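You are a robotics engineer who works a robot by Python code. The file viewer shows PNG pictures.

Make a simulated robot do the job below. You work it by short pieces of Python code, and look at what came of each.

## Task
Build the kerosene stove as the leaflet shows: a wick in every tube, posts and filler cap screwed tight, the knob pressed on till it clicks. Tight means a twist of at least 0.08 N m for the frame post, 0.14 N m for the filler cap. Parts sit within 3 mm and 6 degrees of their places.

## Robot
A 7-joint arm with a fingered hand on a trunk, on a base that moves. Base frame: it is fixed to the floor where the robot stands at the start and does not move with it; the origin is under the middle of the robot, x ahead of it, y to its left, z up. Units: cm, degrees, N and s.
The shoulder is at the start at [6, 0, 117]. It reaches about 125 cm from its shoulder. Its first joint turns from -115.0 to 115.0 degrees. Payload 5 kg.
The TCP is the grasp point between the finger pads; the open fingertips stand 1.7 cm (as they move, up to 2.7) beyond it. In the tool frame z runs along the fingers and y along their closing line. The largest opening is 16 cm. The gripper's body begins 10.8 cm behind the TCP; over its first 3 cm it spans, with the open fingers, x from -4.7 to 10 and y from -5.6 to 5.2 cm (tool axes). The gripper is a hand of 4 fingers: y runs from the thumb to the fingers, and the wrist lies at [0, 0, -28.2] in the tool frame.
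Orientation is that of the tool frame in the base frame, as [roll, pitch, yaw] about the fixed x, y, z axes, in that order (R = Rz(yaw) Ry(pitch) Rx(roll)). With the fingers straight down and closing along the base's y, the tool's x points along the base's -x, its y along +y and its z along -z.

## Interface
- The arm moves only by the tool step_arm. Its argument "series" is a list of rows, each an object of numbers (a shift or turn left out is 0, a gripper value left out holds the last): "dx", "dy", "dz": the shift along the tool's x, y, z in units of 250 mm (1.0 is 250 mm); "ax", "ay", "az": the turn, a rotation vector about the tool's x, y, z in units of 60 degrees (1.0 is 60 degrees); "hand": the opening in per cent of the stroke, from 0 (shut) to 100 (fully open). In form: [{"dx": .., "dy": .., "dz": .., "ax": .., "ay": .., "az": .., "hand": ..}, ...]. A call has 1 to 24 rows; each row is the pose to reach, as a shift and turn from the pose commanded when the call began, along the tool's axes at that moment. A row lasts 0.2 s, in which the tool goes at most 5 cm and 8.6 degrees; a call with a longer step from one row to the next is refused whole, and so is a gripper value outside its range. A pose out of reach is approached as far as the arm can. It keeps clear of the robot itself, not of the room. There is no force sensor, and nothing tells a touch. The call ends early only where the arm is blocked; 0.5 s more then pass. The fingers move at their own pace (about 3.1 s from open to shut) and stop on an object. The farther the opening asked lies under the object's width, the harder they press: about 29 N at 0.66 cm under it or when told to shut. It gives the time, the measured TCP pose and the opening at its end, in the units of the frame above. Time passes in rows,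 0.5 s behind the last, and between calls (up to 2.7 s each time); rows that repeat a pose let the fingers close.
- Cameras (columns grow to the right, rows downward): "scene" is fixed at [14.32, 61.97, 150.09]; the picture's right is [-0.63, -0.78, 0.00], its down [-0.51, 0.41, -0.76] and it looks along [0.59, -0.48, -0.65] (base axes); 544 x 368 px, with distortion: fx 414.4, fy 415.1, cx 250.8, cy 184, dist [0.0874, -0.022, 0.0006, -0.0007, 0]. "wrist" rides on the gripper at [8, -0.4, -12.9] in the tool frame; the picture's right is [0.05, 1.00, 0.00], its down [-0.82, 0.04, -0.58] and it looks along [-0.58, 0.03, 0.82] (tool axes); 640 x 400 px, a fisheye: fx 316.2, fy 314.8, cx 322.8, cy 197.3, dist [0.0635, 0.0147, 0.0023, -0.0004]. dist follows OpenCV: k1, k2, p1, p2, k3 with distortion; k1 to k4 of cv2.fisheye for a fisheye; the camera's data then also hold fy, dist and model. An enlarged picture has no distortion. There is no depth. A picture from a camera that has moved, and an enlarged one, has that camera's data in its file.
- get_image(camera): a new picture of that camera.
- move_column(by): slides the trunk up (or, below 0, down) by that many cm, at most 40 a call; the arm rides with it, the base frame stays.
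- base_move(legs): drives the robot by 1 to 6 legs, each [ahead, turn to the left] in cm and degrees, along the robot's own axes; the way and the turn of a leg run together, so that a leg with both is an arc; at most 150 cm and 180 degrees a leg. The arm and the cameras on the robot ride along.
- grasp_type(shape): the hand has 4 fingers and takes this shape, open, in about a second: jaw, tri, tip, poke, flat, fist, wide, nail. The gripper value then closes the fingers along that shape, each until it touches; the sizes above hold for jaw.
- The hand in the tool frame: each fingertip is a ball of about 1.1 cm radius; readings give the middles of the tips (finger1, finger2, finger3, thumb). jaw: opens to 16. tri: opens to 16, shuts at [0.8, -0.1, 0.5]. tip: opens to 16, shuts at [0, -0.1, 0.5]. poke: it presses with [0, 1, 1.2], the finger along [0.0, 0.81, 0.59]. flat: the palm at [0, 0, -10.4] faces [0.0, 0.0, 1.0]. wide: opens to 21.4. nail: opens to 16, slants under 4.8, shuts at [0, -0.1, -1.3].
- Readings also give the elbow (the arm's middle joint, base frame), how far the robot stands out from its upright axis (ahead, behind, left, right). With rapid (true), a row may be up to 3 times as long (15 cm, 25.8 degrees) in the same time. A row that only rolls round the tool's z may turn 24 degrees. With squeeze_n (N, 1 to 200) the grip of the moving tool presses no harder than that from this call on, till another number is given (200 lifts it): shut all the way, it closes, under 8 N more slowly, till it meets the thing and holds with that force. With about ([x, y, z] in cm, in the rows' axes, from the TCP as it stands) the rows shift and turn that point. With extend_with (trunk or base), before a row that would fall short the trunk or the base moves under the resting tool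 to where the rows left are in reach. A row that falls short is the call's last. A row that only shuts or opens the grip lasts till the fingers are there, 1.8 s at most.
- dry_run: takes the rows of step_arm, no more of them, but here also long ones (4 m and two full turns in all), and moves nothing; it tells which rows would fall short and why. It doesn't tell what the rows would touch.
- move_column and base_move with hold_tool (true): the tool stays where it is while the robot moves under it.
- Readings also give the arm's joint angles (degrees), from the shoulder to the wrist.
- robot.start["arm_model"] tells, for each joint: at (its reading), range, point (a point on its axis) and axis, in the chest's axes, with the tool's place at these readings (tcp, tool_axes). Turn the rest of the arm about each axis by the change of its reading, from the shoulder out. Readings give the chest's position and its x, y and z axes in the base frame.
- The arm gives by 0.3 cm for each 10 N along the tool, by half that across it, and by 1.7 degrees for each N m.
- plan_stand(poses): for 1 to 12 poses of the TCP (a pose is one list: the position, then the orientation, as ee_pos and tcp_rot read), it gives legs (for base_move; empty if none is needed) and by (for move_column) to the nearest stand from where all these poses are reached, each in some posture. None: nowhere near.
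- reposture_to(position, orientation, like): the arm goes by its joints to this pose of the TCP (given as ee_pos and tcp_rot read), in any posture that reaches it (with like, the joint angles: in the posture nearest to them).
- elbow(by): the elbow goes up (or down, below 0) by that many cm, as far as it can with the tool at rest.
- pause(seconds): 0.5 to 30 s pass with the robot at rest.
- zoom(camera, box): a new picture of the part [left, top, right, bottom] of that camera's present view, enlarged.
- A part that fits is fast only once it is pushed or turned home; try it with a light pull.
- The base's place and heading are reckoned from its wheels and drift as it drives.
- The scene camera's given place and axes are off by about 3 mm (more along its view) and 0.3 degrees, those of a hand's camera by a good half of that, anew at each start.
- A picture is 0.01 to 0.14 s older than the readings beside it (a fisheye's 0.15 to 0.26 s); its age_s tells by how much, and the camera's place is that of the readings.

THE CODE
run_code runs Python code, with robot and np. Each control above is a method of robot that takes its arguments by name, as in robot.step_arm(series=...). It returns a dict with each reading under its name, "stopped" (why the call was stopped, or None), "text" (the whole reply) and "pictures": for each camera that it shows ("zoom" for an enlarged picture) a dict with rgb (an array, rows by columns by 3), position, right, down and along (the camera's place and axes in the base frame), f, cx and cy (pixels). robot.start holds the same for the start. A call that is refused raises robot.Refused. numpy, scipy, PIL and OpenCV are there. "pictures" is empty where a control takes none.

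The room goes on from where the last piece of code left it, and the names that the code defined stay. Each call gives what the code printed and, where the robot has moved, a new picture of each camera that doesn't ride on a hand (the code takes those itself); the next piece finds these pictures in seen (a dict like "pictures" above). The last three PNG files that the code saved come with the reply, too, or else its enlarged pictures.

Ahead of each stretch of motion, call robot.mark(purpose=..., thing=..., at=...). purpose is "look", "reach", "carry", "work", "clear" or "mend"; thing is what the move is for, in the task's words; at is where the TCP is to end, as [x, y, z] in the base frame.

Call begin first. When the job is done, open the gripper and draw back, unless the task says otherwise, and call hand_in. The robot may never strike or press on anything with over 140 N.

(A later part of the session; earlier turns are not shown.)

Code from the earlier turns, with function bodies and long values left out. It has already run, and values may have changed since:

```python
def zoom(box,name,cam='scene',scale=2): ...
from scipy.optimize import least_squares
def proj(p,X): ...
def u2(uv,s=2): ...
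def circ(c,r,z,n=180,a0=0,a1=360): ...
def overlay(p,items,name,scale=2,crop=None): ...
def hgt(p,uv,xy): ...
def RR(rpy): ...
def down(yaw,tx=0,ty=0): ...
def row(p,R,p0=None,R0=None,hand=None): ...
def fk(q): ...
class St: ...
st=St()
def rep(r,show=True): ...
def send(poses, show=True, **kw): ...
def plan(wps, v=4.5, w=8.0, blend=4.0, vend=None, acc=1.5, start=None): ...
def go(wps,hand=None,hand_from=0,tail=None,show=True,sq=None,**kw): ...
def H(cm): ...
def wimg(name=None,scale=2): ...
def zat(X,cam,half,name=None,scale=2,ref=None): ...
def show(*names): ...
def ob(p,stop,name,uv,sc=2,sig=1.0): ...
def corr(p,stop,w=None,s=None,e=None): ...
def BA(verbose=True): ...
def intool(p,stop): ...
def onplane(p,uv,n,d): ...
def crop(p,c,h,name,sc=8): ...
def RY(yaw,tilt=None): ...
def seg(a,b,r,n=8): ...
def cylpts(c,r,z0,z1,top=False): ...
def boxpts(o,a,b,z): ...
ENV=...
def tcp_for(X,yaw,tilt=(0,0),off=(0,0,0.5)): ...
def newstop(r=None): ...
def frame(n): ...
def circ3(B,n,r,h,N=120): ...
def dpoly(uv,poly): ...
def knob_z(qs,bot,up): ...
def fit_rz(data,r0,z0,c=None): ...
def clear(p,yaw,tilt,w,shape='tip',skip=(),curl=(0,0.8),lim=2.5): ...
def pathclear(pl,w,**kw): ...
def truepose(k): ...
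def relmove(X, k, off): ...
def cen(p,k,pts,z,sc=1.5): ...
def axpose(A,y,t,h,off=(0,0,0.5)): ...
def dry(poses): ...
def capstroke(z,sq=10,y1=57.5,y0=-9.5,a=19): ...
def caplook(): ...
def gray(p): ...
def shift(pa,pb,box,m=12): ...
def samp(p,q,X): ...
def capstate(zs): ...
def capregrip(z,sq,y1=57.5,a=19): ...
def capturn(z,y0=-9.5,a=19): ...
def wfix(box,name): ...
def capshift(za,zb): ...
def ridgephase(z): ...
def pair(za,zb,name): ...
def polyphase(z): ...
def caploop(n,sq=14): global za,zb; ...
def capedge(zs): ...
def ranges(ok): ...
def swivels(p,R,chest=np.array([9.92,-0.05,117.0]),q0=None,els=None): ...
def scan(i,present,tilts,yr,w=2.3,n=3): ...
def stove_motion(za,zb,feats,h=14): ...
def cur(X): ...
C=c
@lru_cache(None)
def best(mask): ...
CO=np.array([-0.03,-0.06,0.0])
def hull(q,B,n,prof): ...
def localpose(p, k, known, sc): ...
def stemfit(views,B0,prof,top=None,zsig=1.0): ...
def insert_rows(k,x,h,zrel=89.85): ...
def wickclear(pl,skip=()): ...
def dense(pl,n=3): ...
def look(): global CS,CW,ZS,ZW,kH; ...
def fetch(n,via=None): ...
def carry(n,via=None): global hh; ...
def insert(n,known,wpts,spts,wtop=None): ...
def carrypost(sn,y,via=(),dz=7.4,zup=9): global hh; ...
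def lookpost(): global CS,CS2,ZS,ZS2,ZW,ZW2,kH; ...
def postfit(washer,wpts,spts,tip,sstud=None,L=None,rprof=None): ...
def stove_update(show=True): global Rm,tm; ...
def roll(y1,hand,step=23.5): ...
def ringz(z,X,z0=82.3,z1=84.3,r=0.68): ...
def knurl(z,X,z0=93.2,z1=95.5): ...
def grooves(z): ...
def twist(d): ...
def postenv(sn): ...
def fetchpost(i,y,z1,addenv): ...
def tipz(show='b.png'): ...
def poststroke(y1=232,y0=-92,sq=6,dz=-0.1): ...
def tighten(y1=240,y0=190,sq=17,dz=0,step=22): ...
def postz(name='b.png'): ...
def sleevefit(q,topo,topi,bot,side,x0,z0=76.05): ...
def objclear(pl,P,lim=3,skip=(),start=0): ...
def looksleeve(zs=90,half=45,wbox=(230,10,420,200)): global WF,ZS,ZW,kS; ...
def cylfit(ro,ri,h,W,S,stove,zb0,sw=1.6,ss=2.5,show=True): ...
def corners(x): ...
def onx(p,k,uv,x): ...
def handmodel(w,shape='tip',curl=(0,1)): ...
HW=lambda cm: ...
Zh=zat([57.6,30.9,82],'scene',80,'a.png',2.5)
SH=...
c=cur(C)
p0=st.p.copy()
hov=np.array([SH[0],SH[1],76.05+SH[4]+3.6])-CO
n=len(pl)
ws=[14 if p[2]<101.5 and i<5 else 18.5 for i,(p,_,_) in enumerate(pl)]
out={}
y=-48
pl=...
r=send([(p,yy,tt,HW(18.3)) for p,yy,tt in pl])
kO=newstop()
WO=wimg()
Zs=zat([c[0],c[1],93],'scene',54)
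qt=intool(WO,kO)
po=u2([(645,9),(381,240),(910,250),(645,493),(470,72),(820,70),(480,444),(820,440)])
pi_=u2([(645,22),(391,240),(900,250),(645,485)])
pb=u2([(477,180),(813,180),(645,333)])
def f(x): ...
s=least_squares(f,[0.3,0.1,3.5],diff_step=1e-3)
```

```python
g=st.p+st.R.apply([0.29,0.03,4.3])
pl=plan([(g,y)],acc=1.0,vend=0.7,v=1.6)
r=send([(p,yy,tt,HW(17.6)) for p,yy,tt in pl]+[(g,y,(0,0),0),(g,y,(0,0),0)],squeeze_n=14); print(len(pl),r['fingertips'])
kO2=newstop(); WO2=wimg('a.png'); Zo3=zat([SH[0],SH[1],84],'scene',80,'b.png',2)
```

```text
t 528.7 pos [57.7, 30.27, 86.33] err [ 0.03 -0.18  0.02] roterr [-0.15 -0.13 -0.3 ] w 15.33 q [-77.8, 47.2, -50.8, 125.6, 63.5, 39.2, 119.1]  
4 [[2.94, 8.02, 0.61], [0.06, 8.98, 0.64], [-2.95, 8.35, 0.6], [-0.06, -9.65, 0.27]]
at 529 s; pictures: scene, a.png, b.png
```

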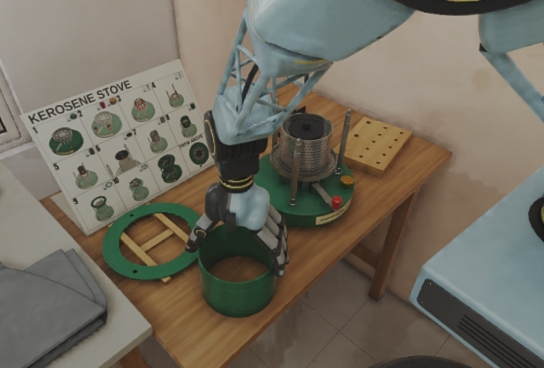

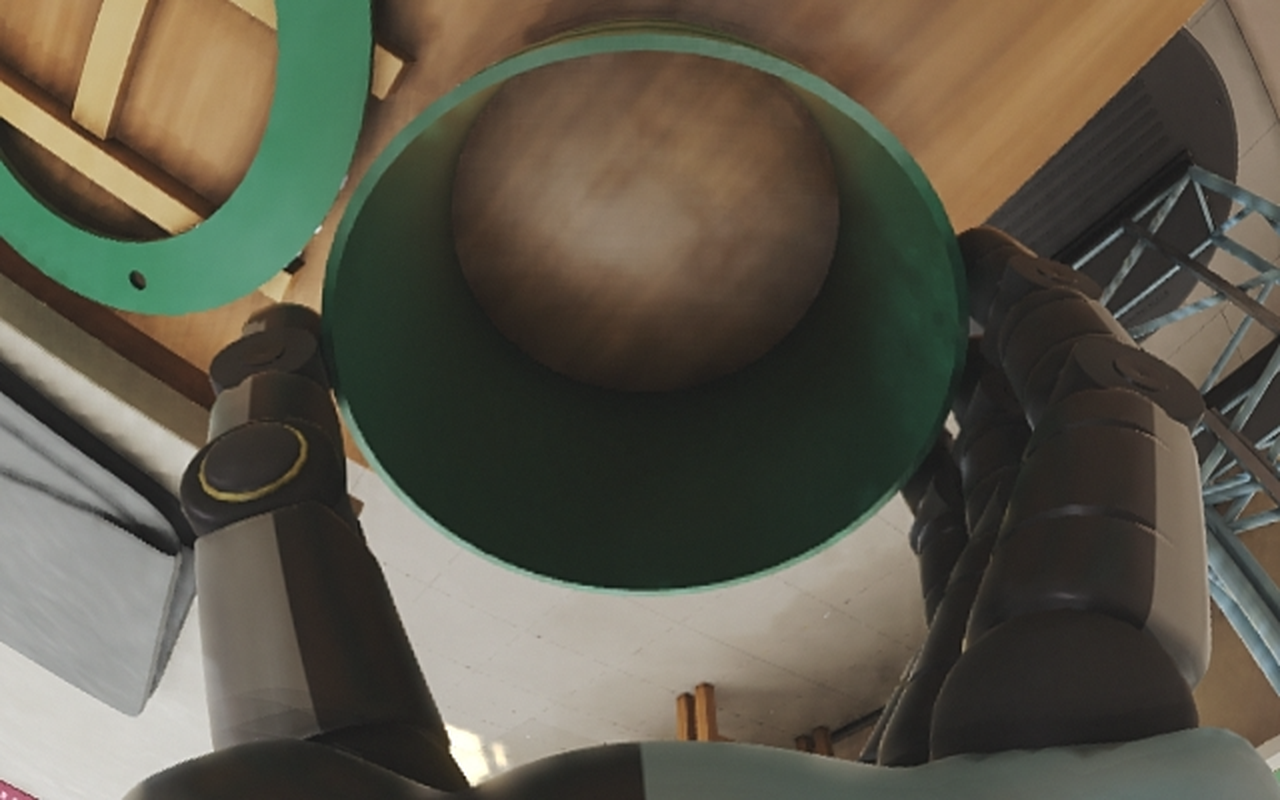

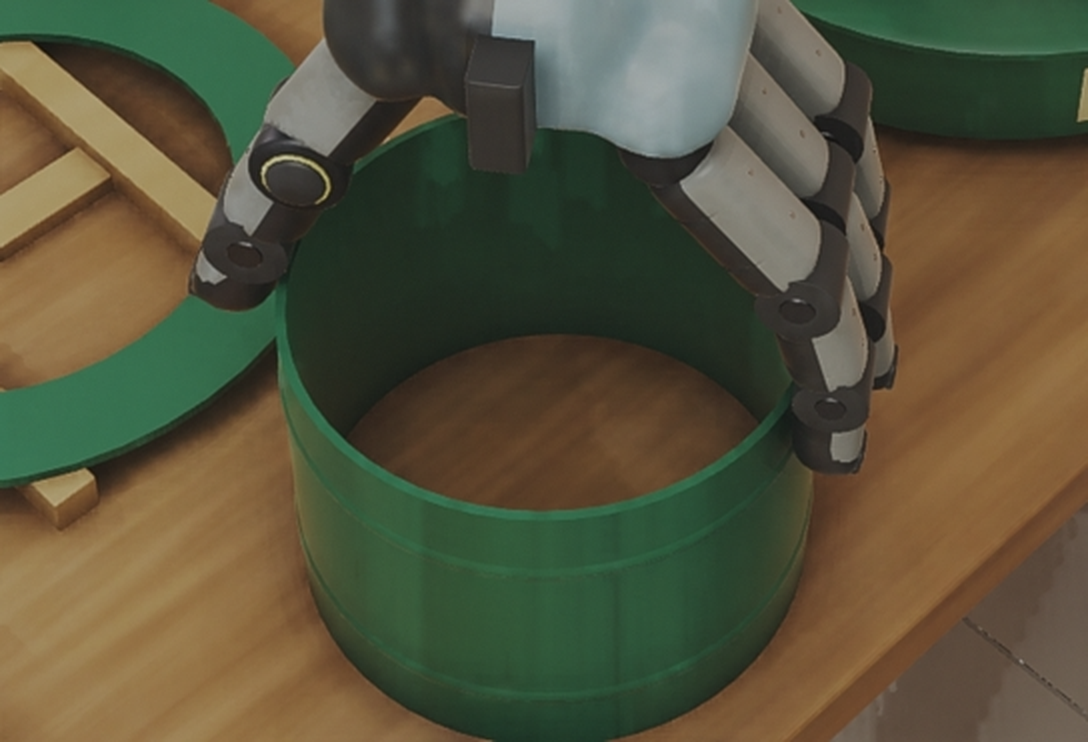

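```python
Zt=zat(st.p+st.R.apply([0,-8.5,-0.5]),'scene',45,'b.png',2.5)
Zw=zoom((80,120,200,240),'a.png','wrist',1.5)
print('thumb joints',onx(WO2,kO2,(265,352),1.2),onx(WO2,kO2,(253,460),1.4))
qt=intool(WO2,kO2)
po=u2([(645,32),(321,310),(970,320),(645,596),(440,98),(850,97),(450,540),(850,535)]); pi_=u2([(645,50),(335,310),(645,587)]); pb=u2([(453,205),(838,205),(645,391)])
def f(x):
    n=[x[3],x[4],1]
    return np.r_[dpoly(po,proj(qt,circ3(x[:3],n,7.89,0))),dpoly(pi_,proj(qt,circ3(x[:3],n,7.56,0))),dpoly(pb,proj(qt,circ3(x[:3],n,7.56,10.96)))]
s=least_squares(f,[0.1,-0.1,-0.5,0.01,0.01],diff_step=1e-3); print(s.x,s.fun.round(1)); XT=s.x
```

```text
thumb joints [ 1.2  -8.94 -1.82] [ 1.4  -7.06 -5.64]
[-0.21 -0.22 -0.66 -0.   -0.  ] [-0.3 -0.3 -0.  -0.2  0.4  0.4 -0.4 -0.8 -0.3  0.2  1.1  0.2  0.4  0.1]
at 529 s; pictures: b.png, a.png
```

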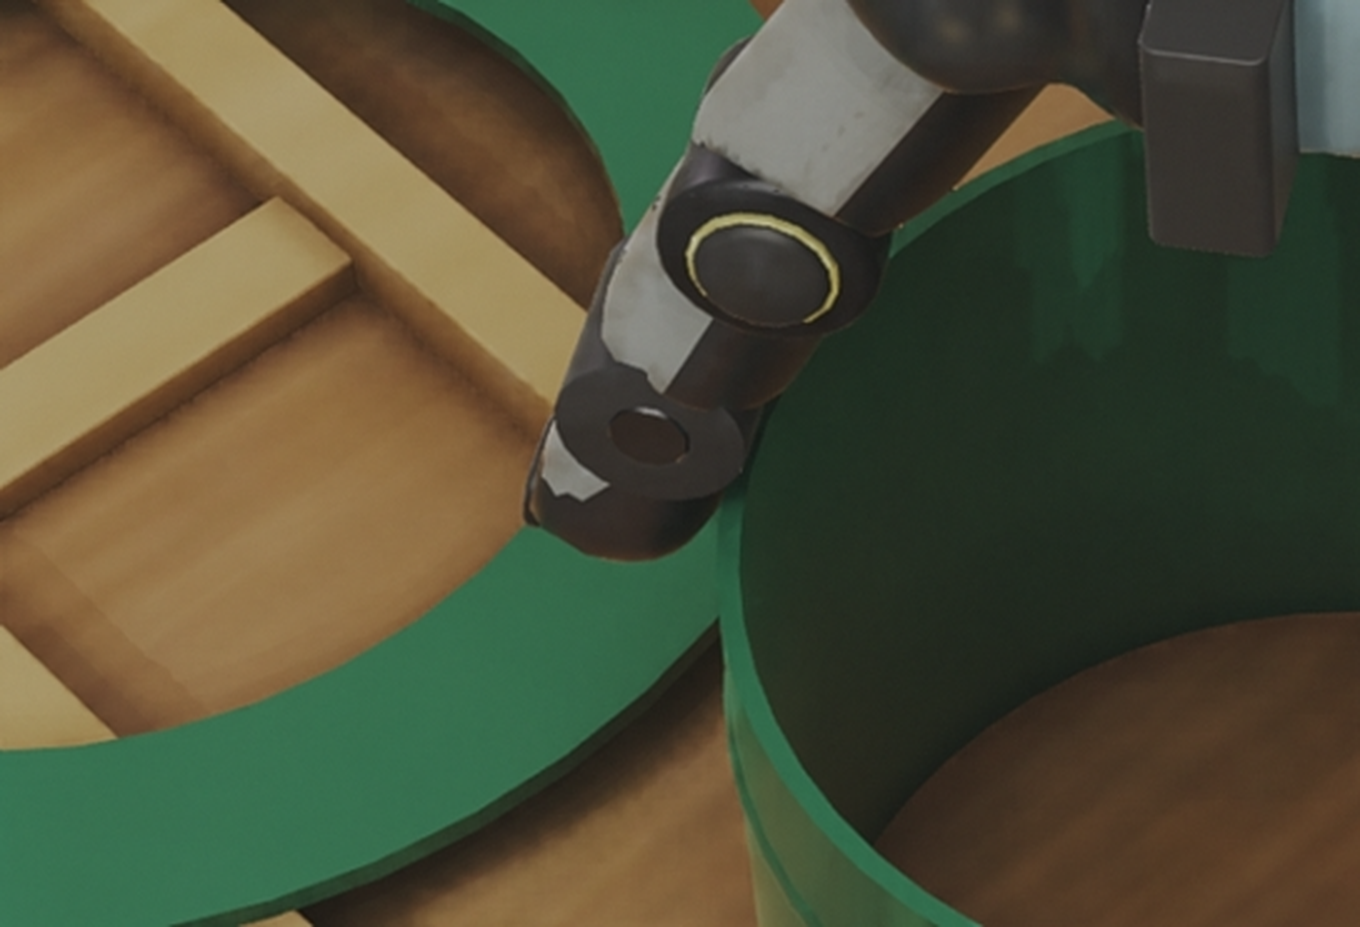

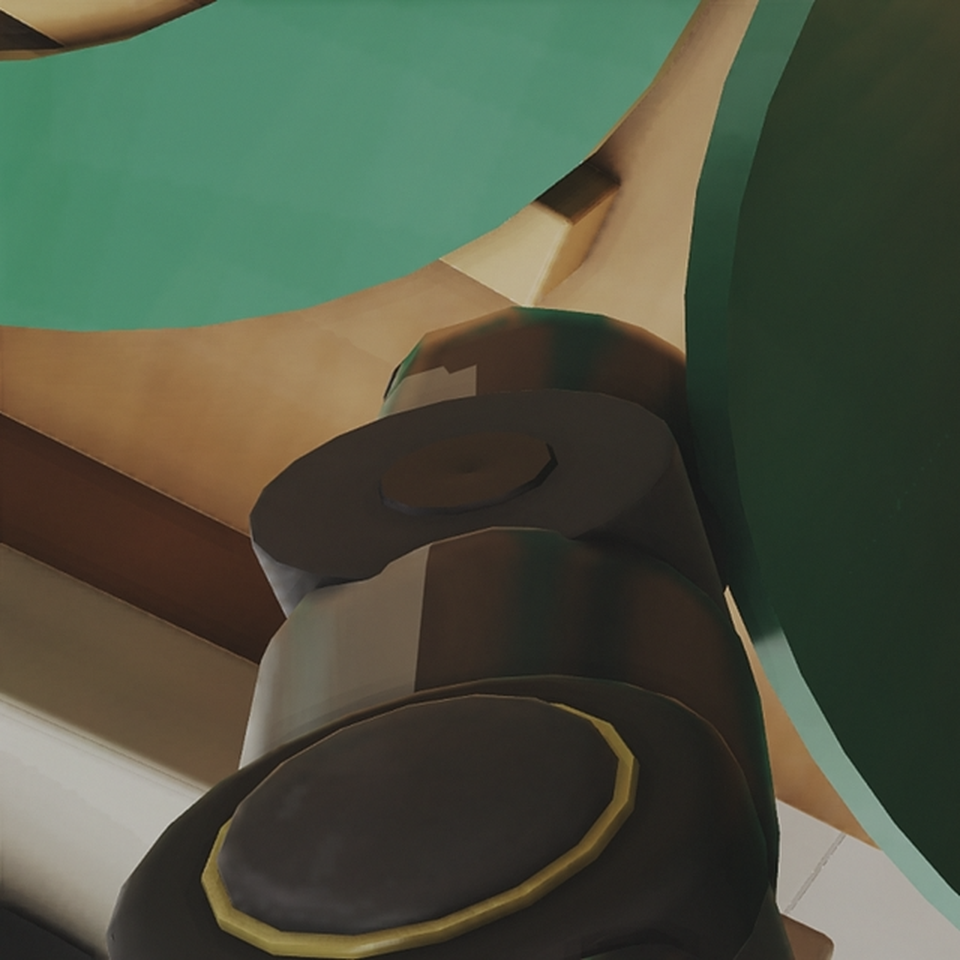

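```python
p0=st.p.copy(); c=cur(C); robot.mark(purpose='carry',thing='green shield',at=[c[0],c[1],97.8])
r=send([(p0+[0,0,d],y,(0,0),0) for d in (0.4,1.1,2.2)]); print(r['fingertips'])
kO3=newstop(); WO3=wimg('a.png'); Zo3=zat([SH[0],SH[1],84],'scene',80,'b.png',2)
overlay(intool(WO3,kO3),[circ3(XT[:3],[0,0,1],7.89,0,60),circ3(XT[:3],[0,0,1],7.56,10.96,60)],'a.png')
```

```text
t 529.8 pos [57.64, 30.31, 88.56] err [-0.03 -0.14  0.05] roterr [-0.22 -0.06 -0.3 ] w 15.25 q [-79.9, 45.7, -53.7, 125.7, 60.7, 41.2, 121.2]  
[[2.94, 8.01, 0.7], [-0.02, 8.87, 0.69], [-3.01, 8.13, 0.6], [0.01, -9.21, 0.41]]
at 530 s; pictures: scene, b.png, a.png
```

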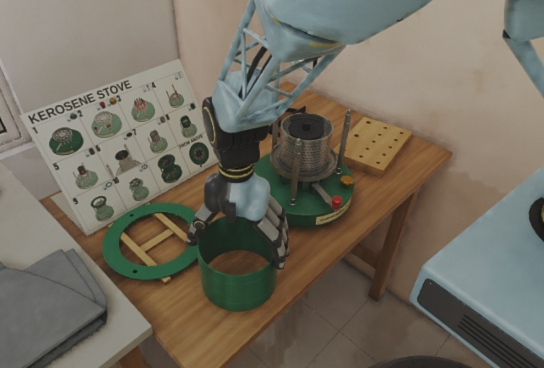

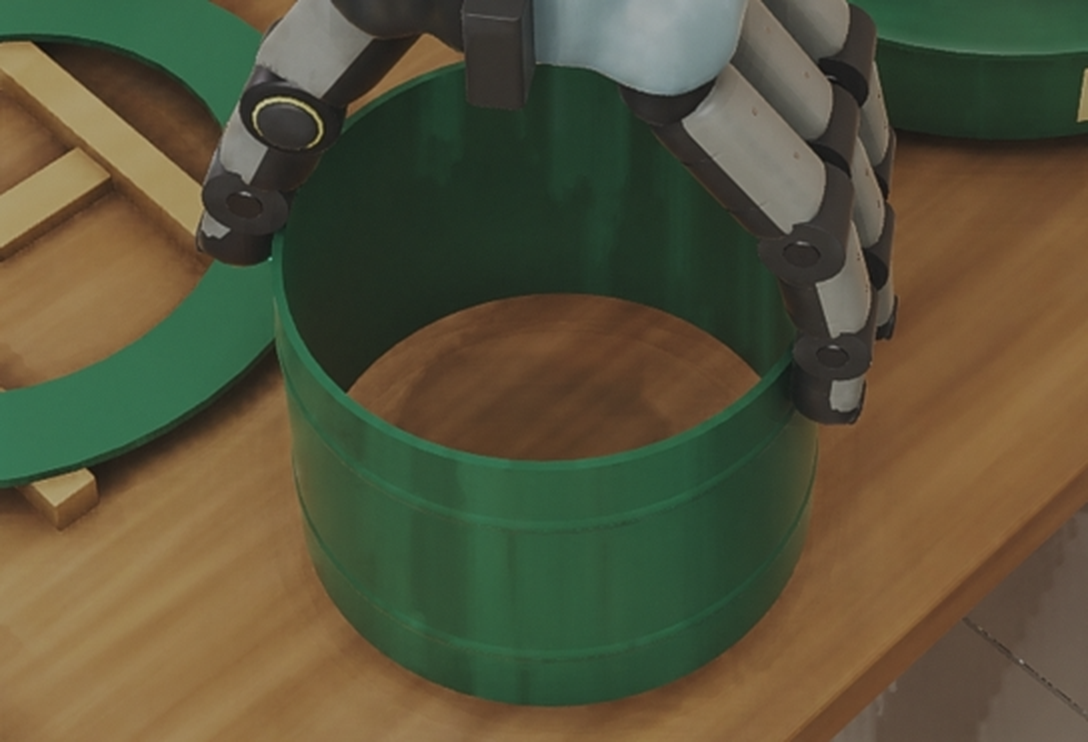

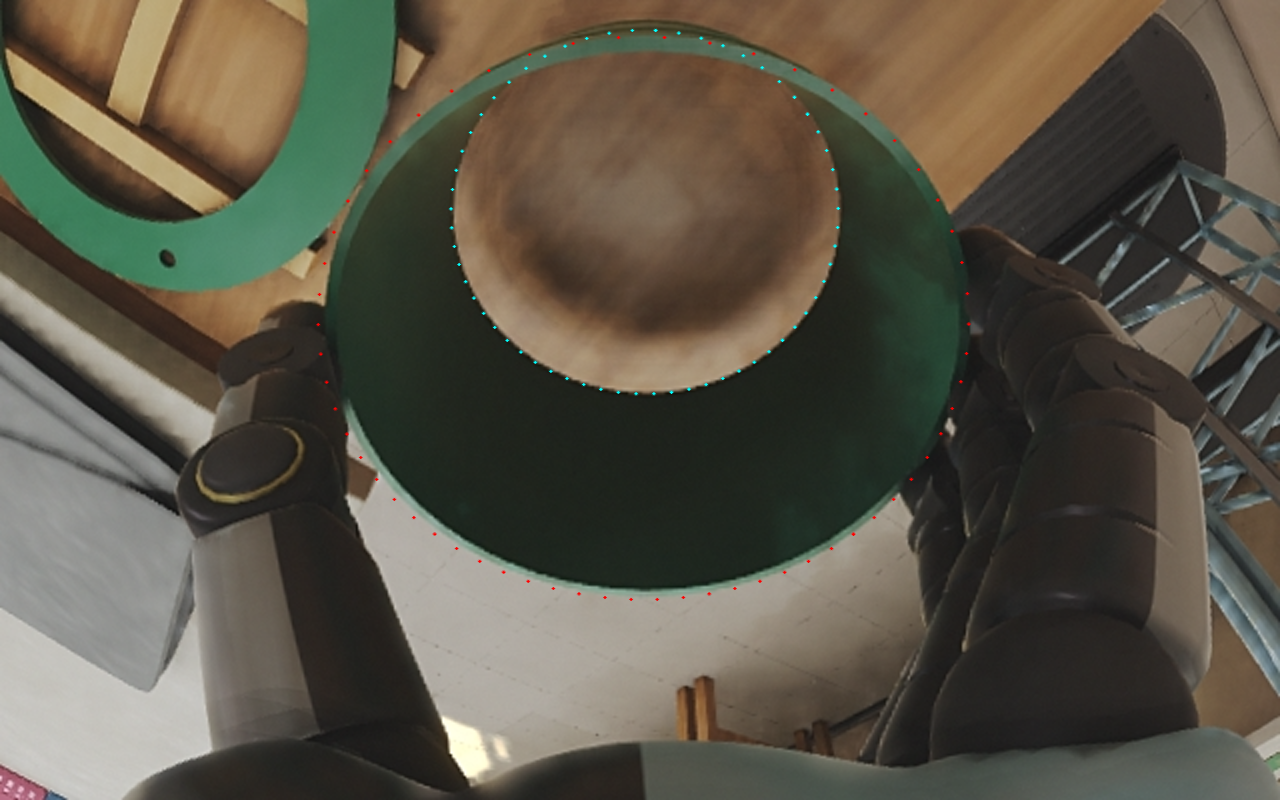

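```python
qt=intool(WO3,kO3)
po=u2([(645,32),(325,310),(969,320),(645,595),(450,535),(850,535)]); pi_=u2([(645,51),(339,310),(645,587)]); pb=u2([(454,205),(839,205),(645,392)])
s=least_squares(f,[0.1,-0.1,-0.5,0.01,0.01],diff_step=1e-3); print(s.x,np.degrees(s.x[3:]),s.fun.round(1)); XT=s.x
offH=XT[:3]+np.r_[XT[3:5],1]*10.96; print(offH)
ENV.pop('shield',None); y2=-65; p0=st.p.copy()
g=tcp_for([c[0],c[1],89.3],y2,(0,0),offH)-np.array([0.0,-0.0,0])
pl=plan([(p0+[0,0,10],y),(np.array([61,22,112]),-53),(np.r_[g[:2],112],y2),(g,y2)],blend=[5,5,2.2],acc=1.1,vend=0.8,v=3.6)
P=cylpts(XT[:2],7.95,-0.5,10.5)
c1=pathclear(dense(pl),15.8,shape='jaw',lim=3); c2=objclear(pl,P); print(len(pl),c1,c2,g)
if min(c1.values())>1 and min(c2.values())>0.6:
    r=send([(p,yy,tt,0) for p,yy,tt in pl]); print(r['fingertips'],r['stands out']); looksleeve(92,60,(150,0,490,340))
```

```text
[-0.15 -0.09 -0.47 -0.01 -0.  ] [-0.4  -0.02] [-0.4 -0.3  0.4 -0.2  0.5 -1.   0.3  0.3  0.6 -0.5  0.1 -0. ]
[-0.23 -0.1  10.49]
20 {'PB': 1.53, 'PC': 1.45, 'outerS': 2.43} {'PA': 1.09, 'PB': 1.43, 'PC': 1.45, 'outerS': 1.81, 'plate': 0.99, 'in5': 2.29, 'in6': 2.28, 'in7': 2.36, 'in4': 2.39, 'in8': 2.51, 'in9': 2.67, 'in2': 2.66, 'in3': 2.54, 'platefloor': 1.84, 'in1': 2.76, 'in0': 2.78} [70.33 -0.16 99.79]
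t 534.2 pos [70.43, -0.25, 99.65] err [ 0.1  -0.09 -0.14] roterr [ 0.13 -0.05  0.1 ] w 15.05 q [-49.8, 39.3, -64.4, 120.0, 47.1, 51.4, 112.7]  
[[2.96, 7.87, 0.65], [-0.04, 8.66, 0.68], [-2.98, 8.11, 0.72], [0.01, -9.21, 0.41]] [70.7, 31.0, 35.0, 35.0]
at 534 s; pictures: scene, b.png, a.png
```

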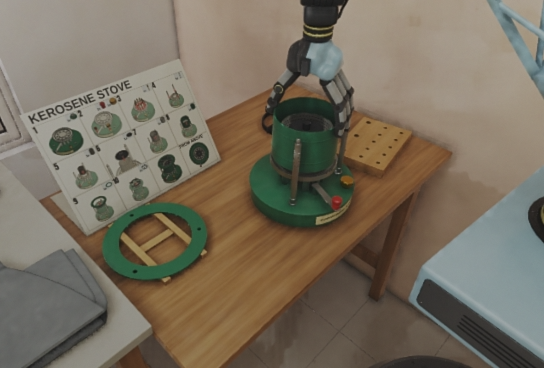

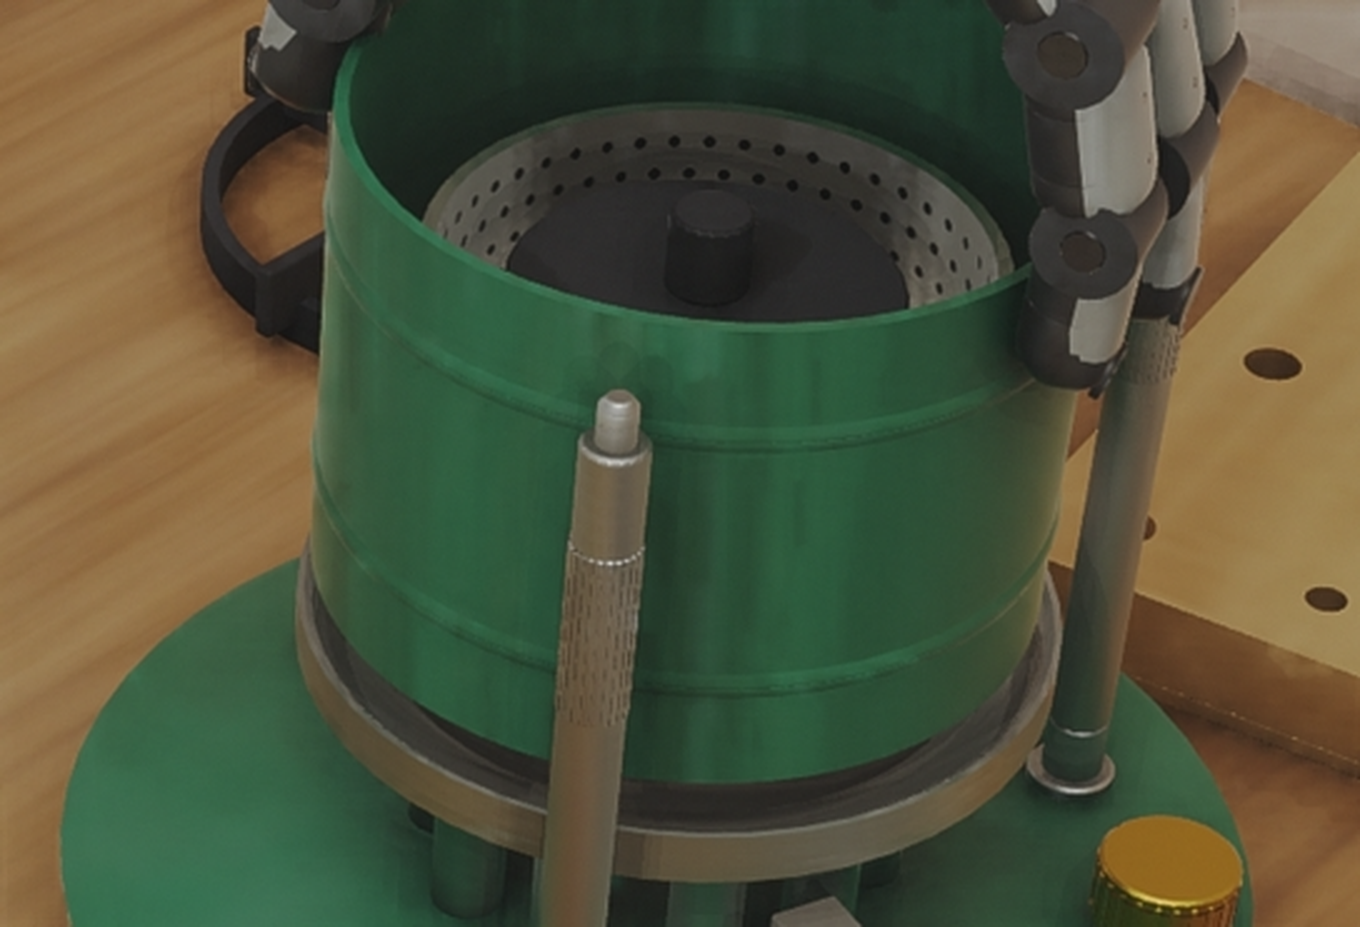

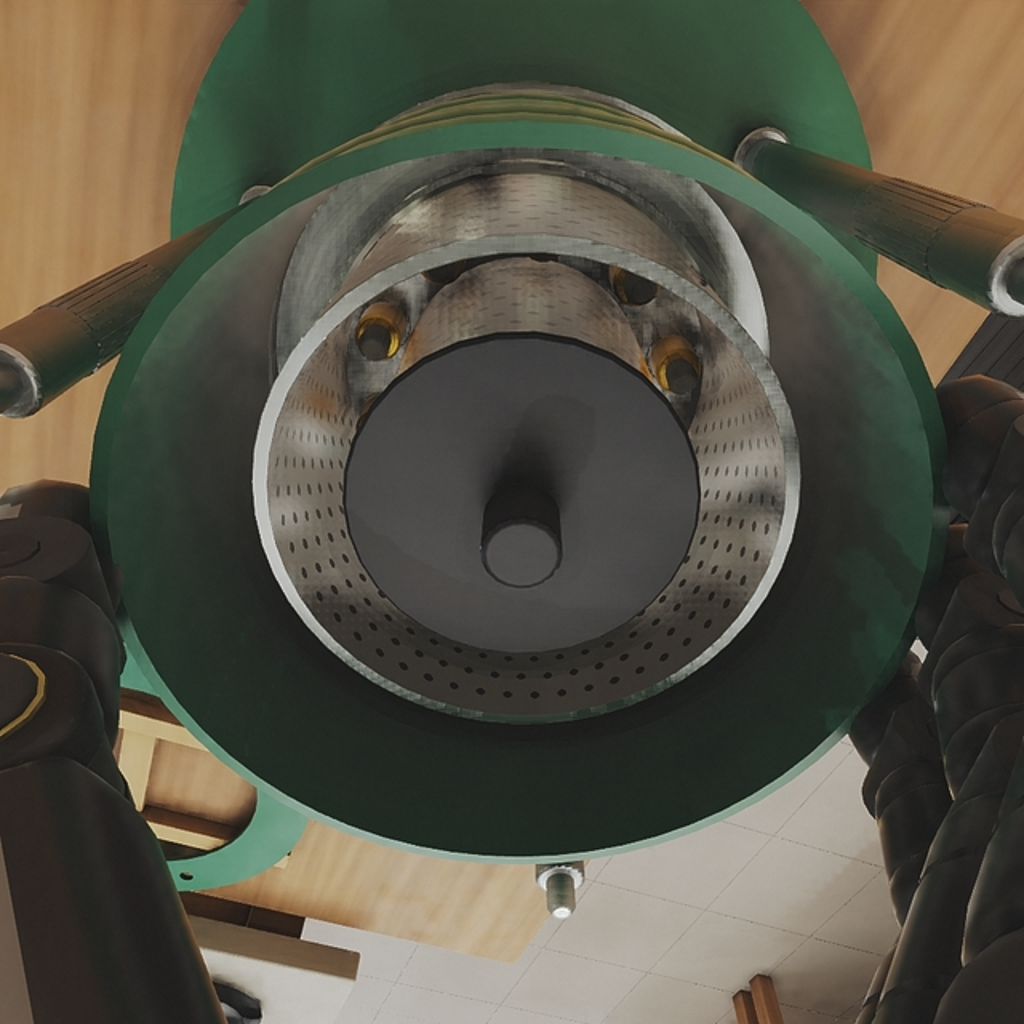

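```python
xs=cylfit(7.89,7.56,10.96,dict(to=[(520,120),(89,500),(947,470),(520,863),(200,250),(850,245),(250,783),(800,775)],ti=[(520,148),(107,500),(933,480),(520,855)],bi=[(274,345),(769,340),(310,225),(720,212)]),
 dict(side=[(320,330),(1071,420),(313,500)],bo=[(720,782),(850,764),(960,716),(480,735),(380,672)],to=[(740,337),(520,294),(950,311),(331,100)],ti=[(740,324)]),[(8.3,88.3,[(520,83),(420,100),(630,104)]),(6.07,96.97,[(253,480),(800,475),(520,233),(520,724),(330,300),(720,296)]),(4.2,96.3,[(344,490),(699,490),(520,653)])],89.2)
```

```text
bottom [70.55  0.08 89.29] offset [-0.23  0.  ] tilt [-0.58 -0.01] e [-0.06  0.04 -0.03 -0.38 -0.16 -0.01] rms 1.16
at 534 s; pictures: a.png, b.png
```

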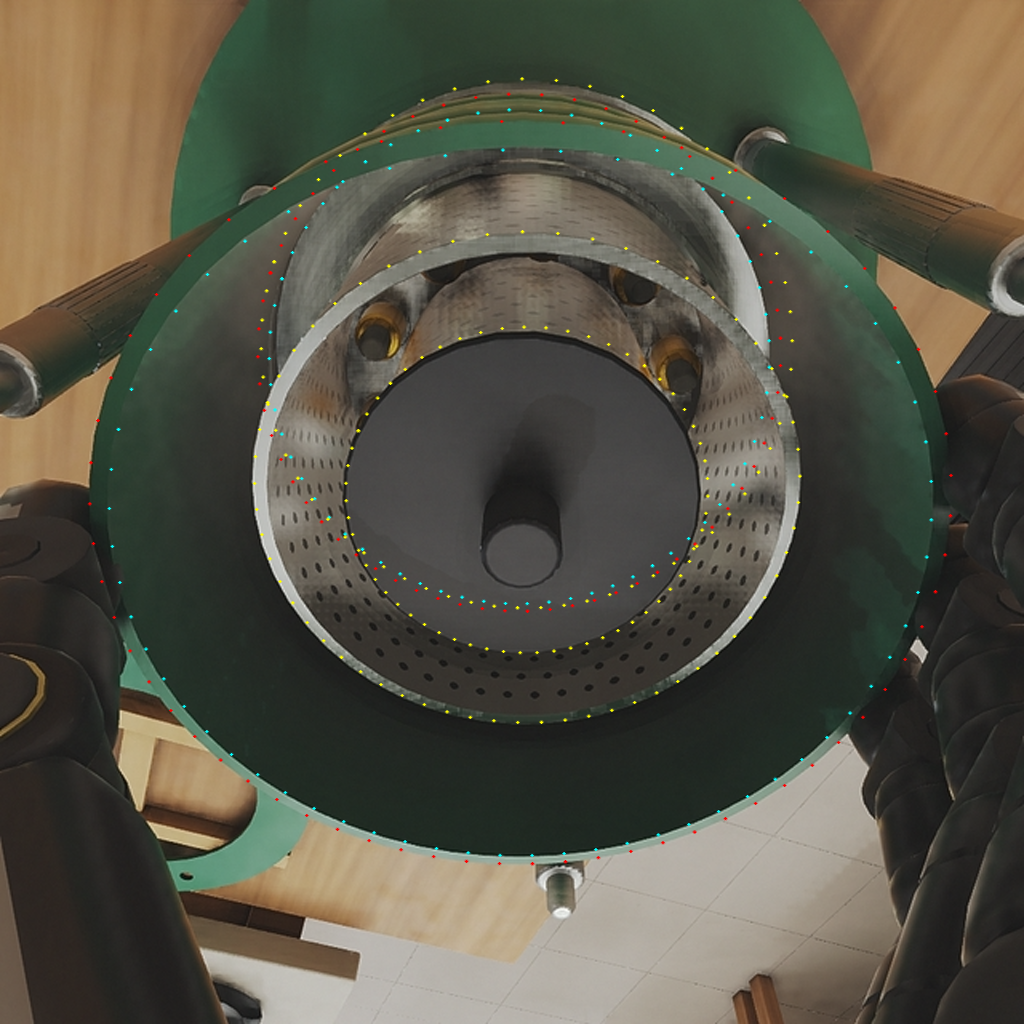

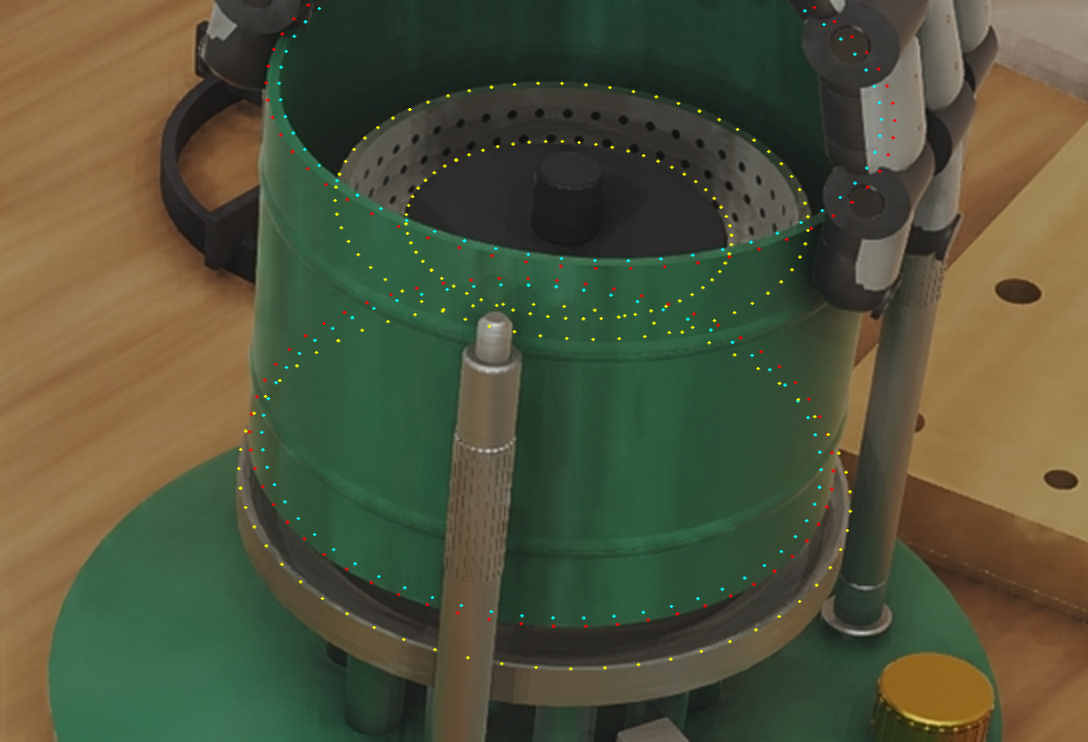

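```python
p0=st.p.copy(); d=np.array([-0.22,-0.01]); z=np.zeros(2)
r=send([(p0+np.r_[d,-s_],y2,z,0) for s_ in (0.3,0.7,1.05,1.35,1.6,1.8)]); print(r['fingertips'])
looksleeve(92,60,(150,0,490,340))
it=[np.vstack([circ(c,7.89,87.47,80),circ(c,7.89,98.45,80)])]
overlay(corr(ZS,'s'),it,'b.png',2.5)
```

```text
t 535.8 pos [70.12, -0.14, 98.04] err [0.01 0.03 0.05] roterr [ 0.13 -0.05  0.1 ] w 15.2 q [-48.8, 40.1, -62.6, 120.9, 48.7, 49.7, 111.5]  
[[2.98, 7.87, 0.65], [-0.04, 8.66, 0.68], [-2.98, 8.11, 0.72], [0.04, -9.41, 0.47]]
at 536 s; pictures: scene, a.png, b.png
```

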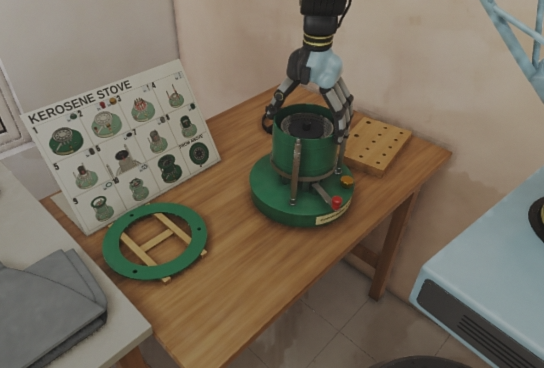

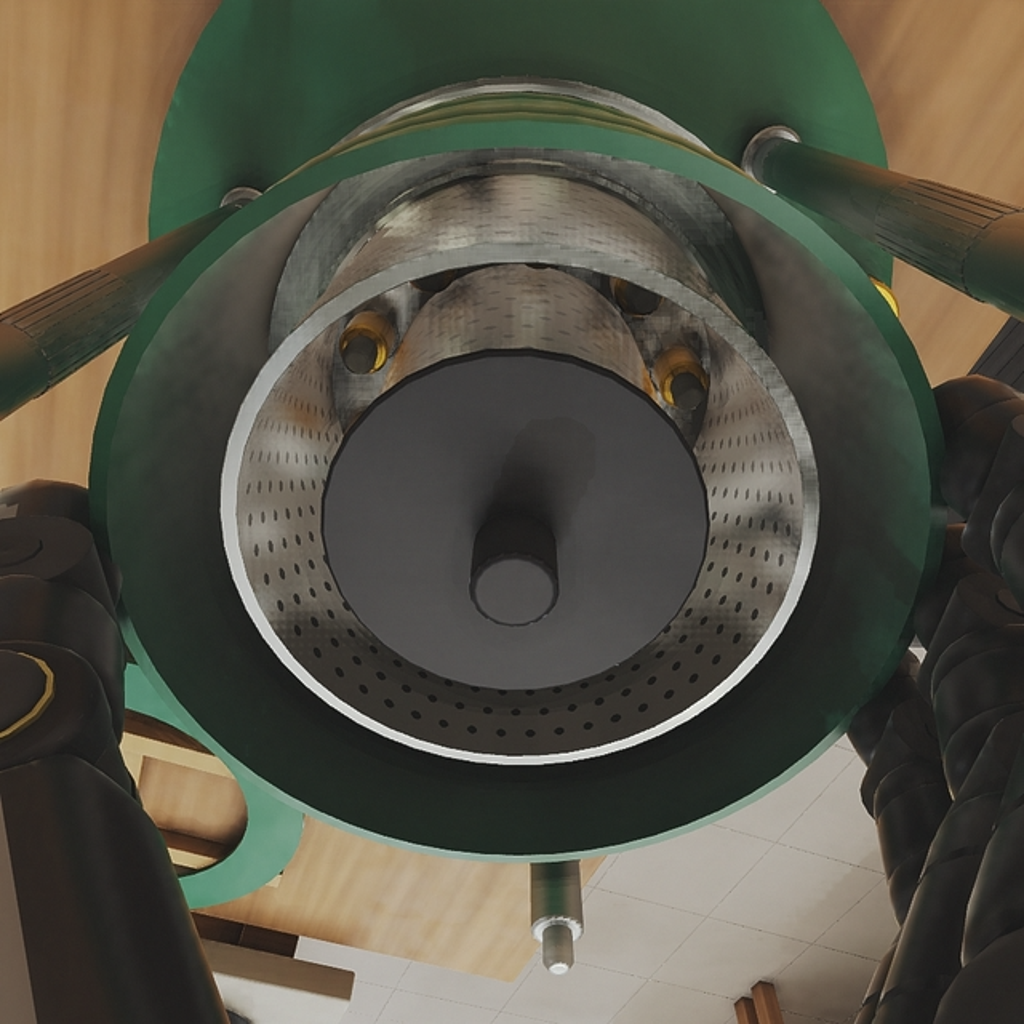

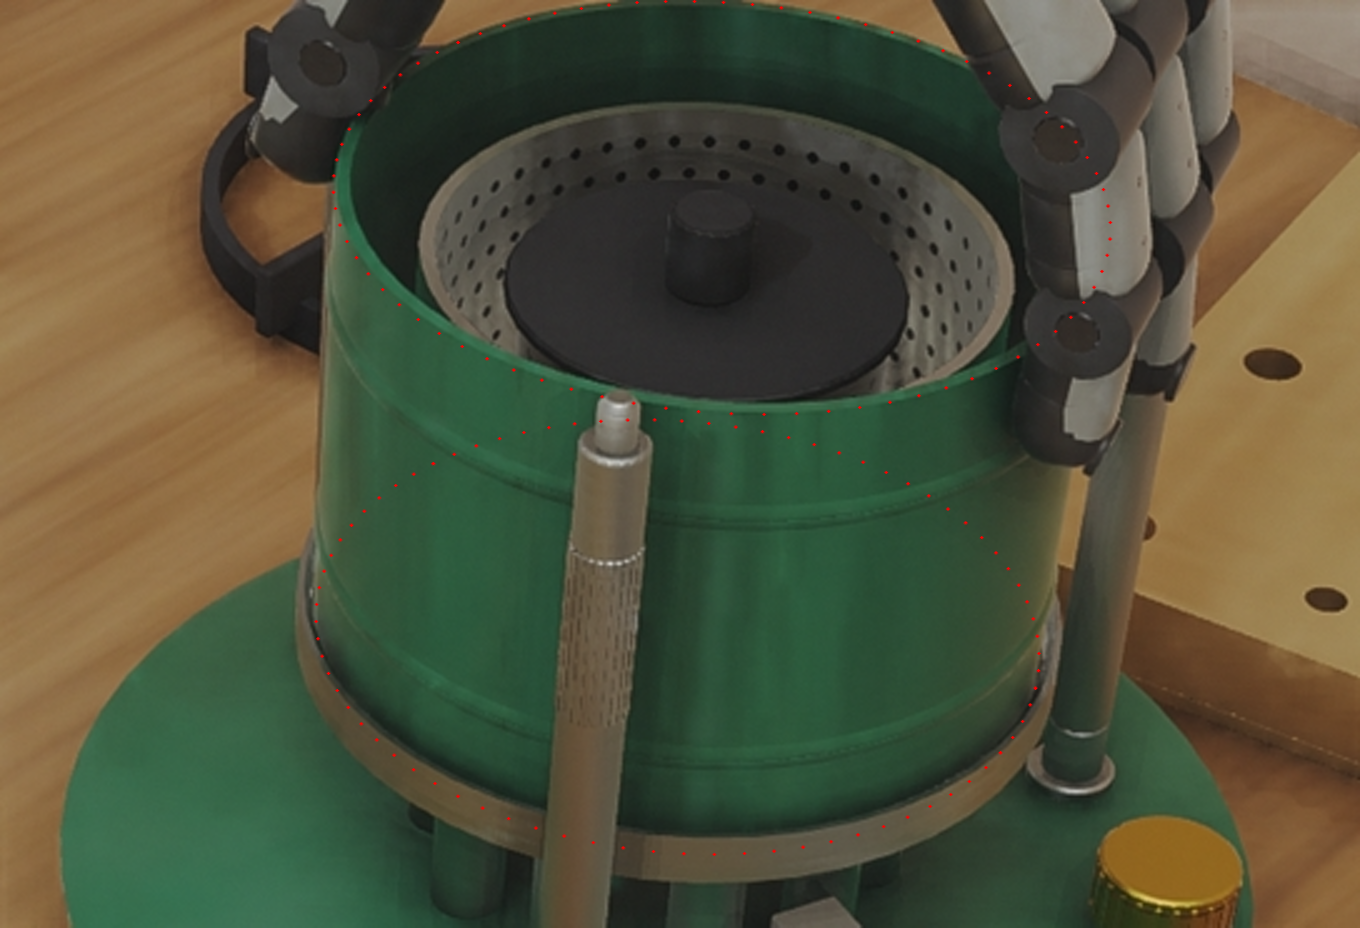

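```python
Zg=zat([79.1,38.3,77.7],'scene',68,'a.png',2.6)
Zl=zoom((80,150,170,225),'b.png',scale=2.5)
Zl=zoom((155,125,225,185),'c.png',scale=2.5)
```

```text
at 536 s; pictures: a.png, b.png, c.png
```

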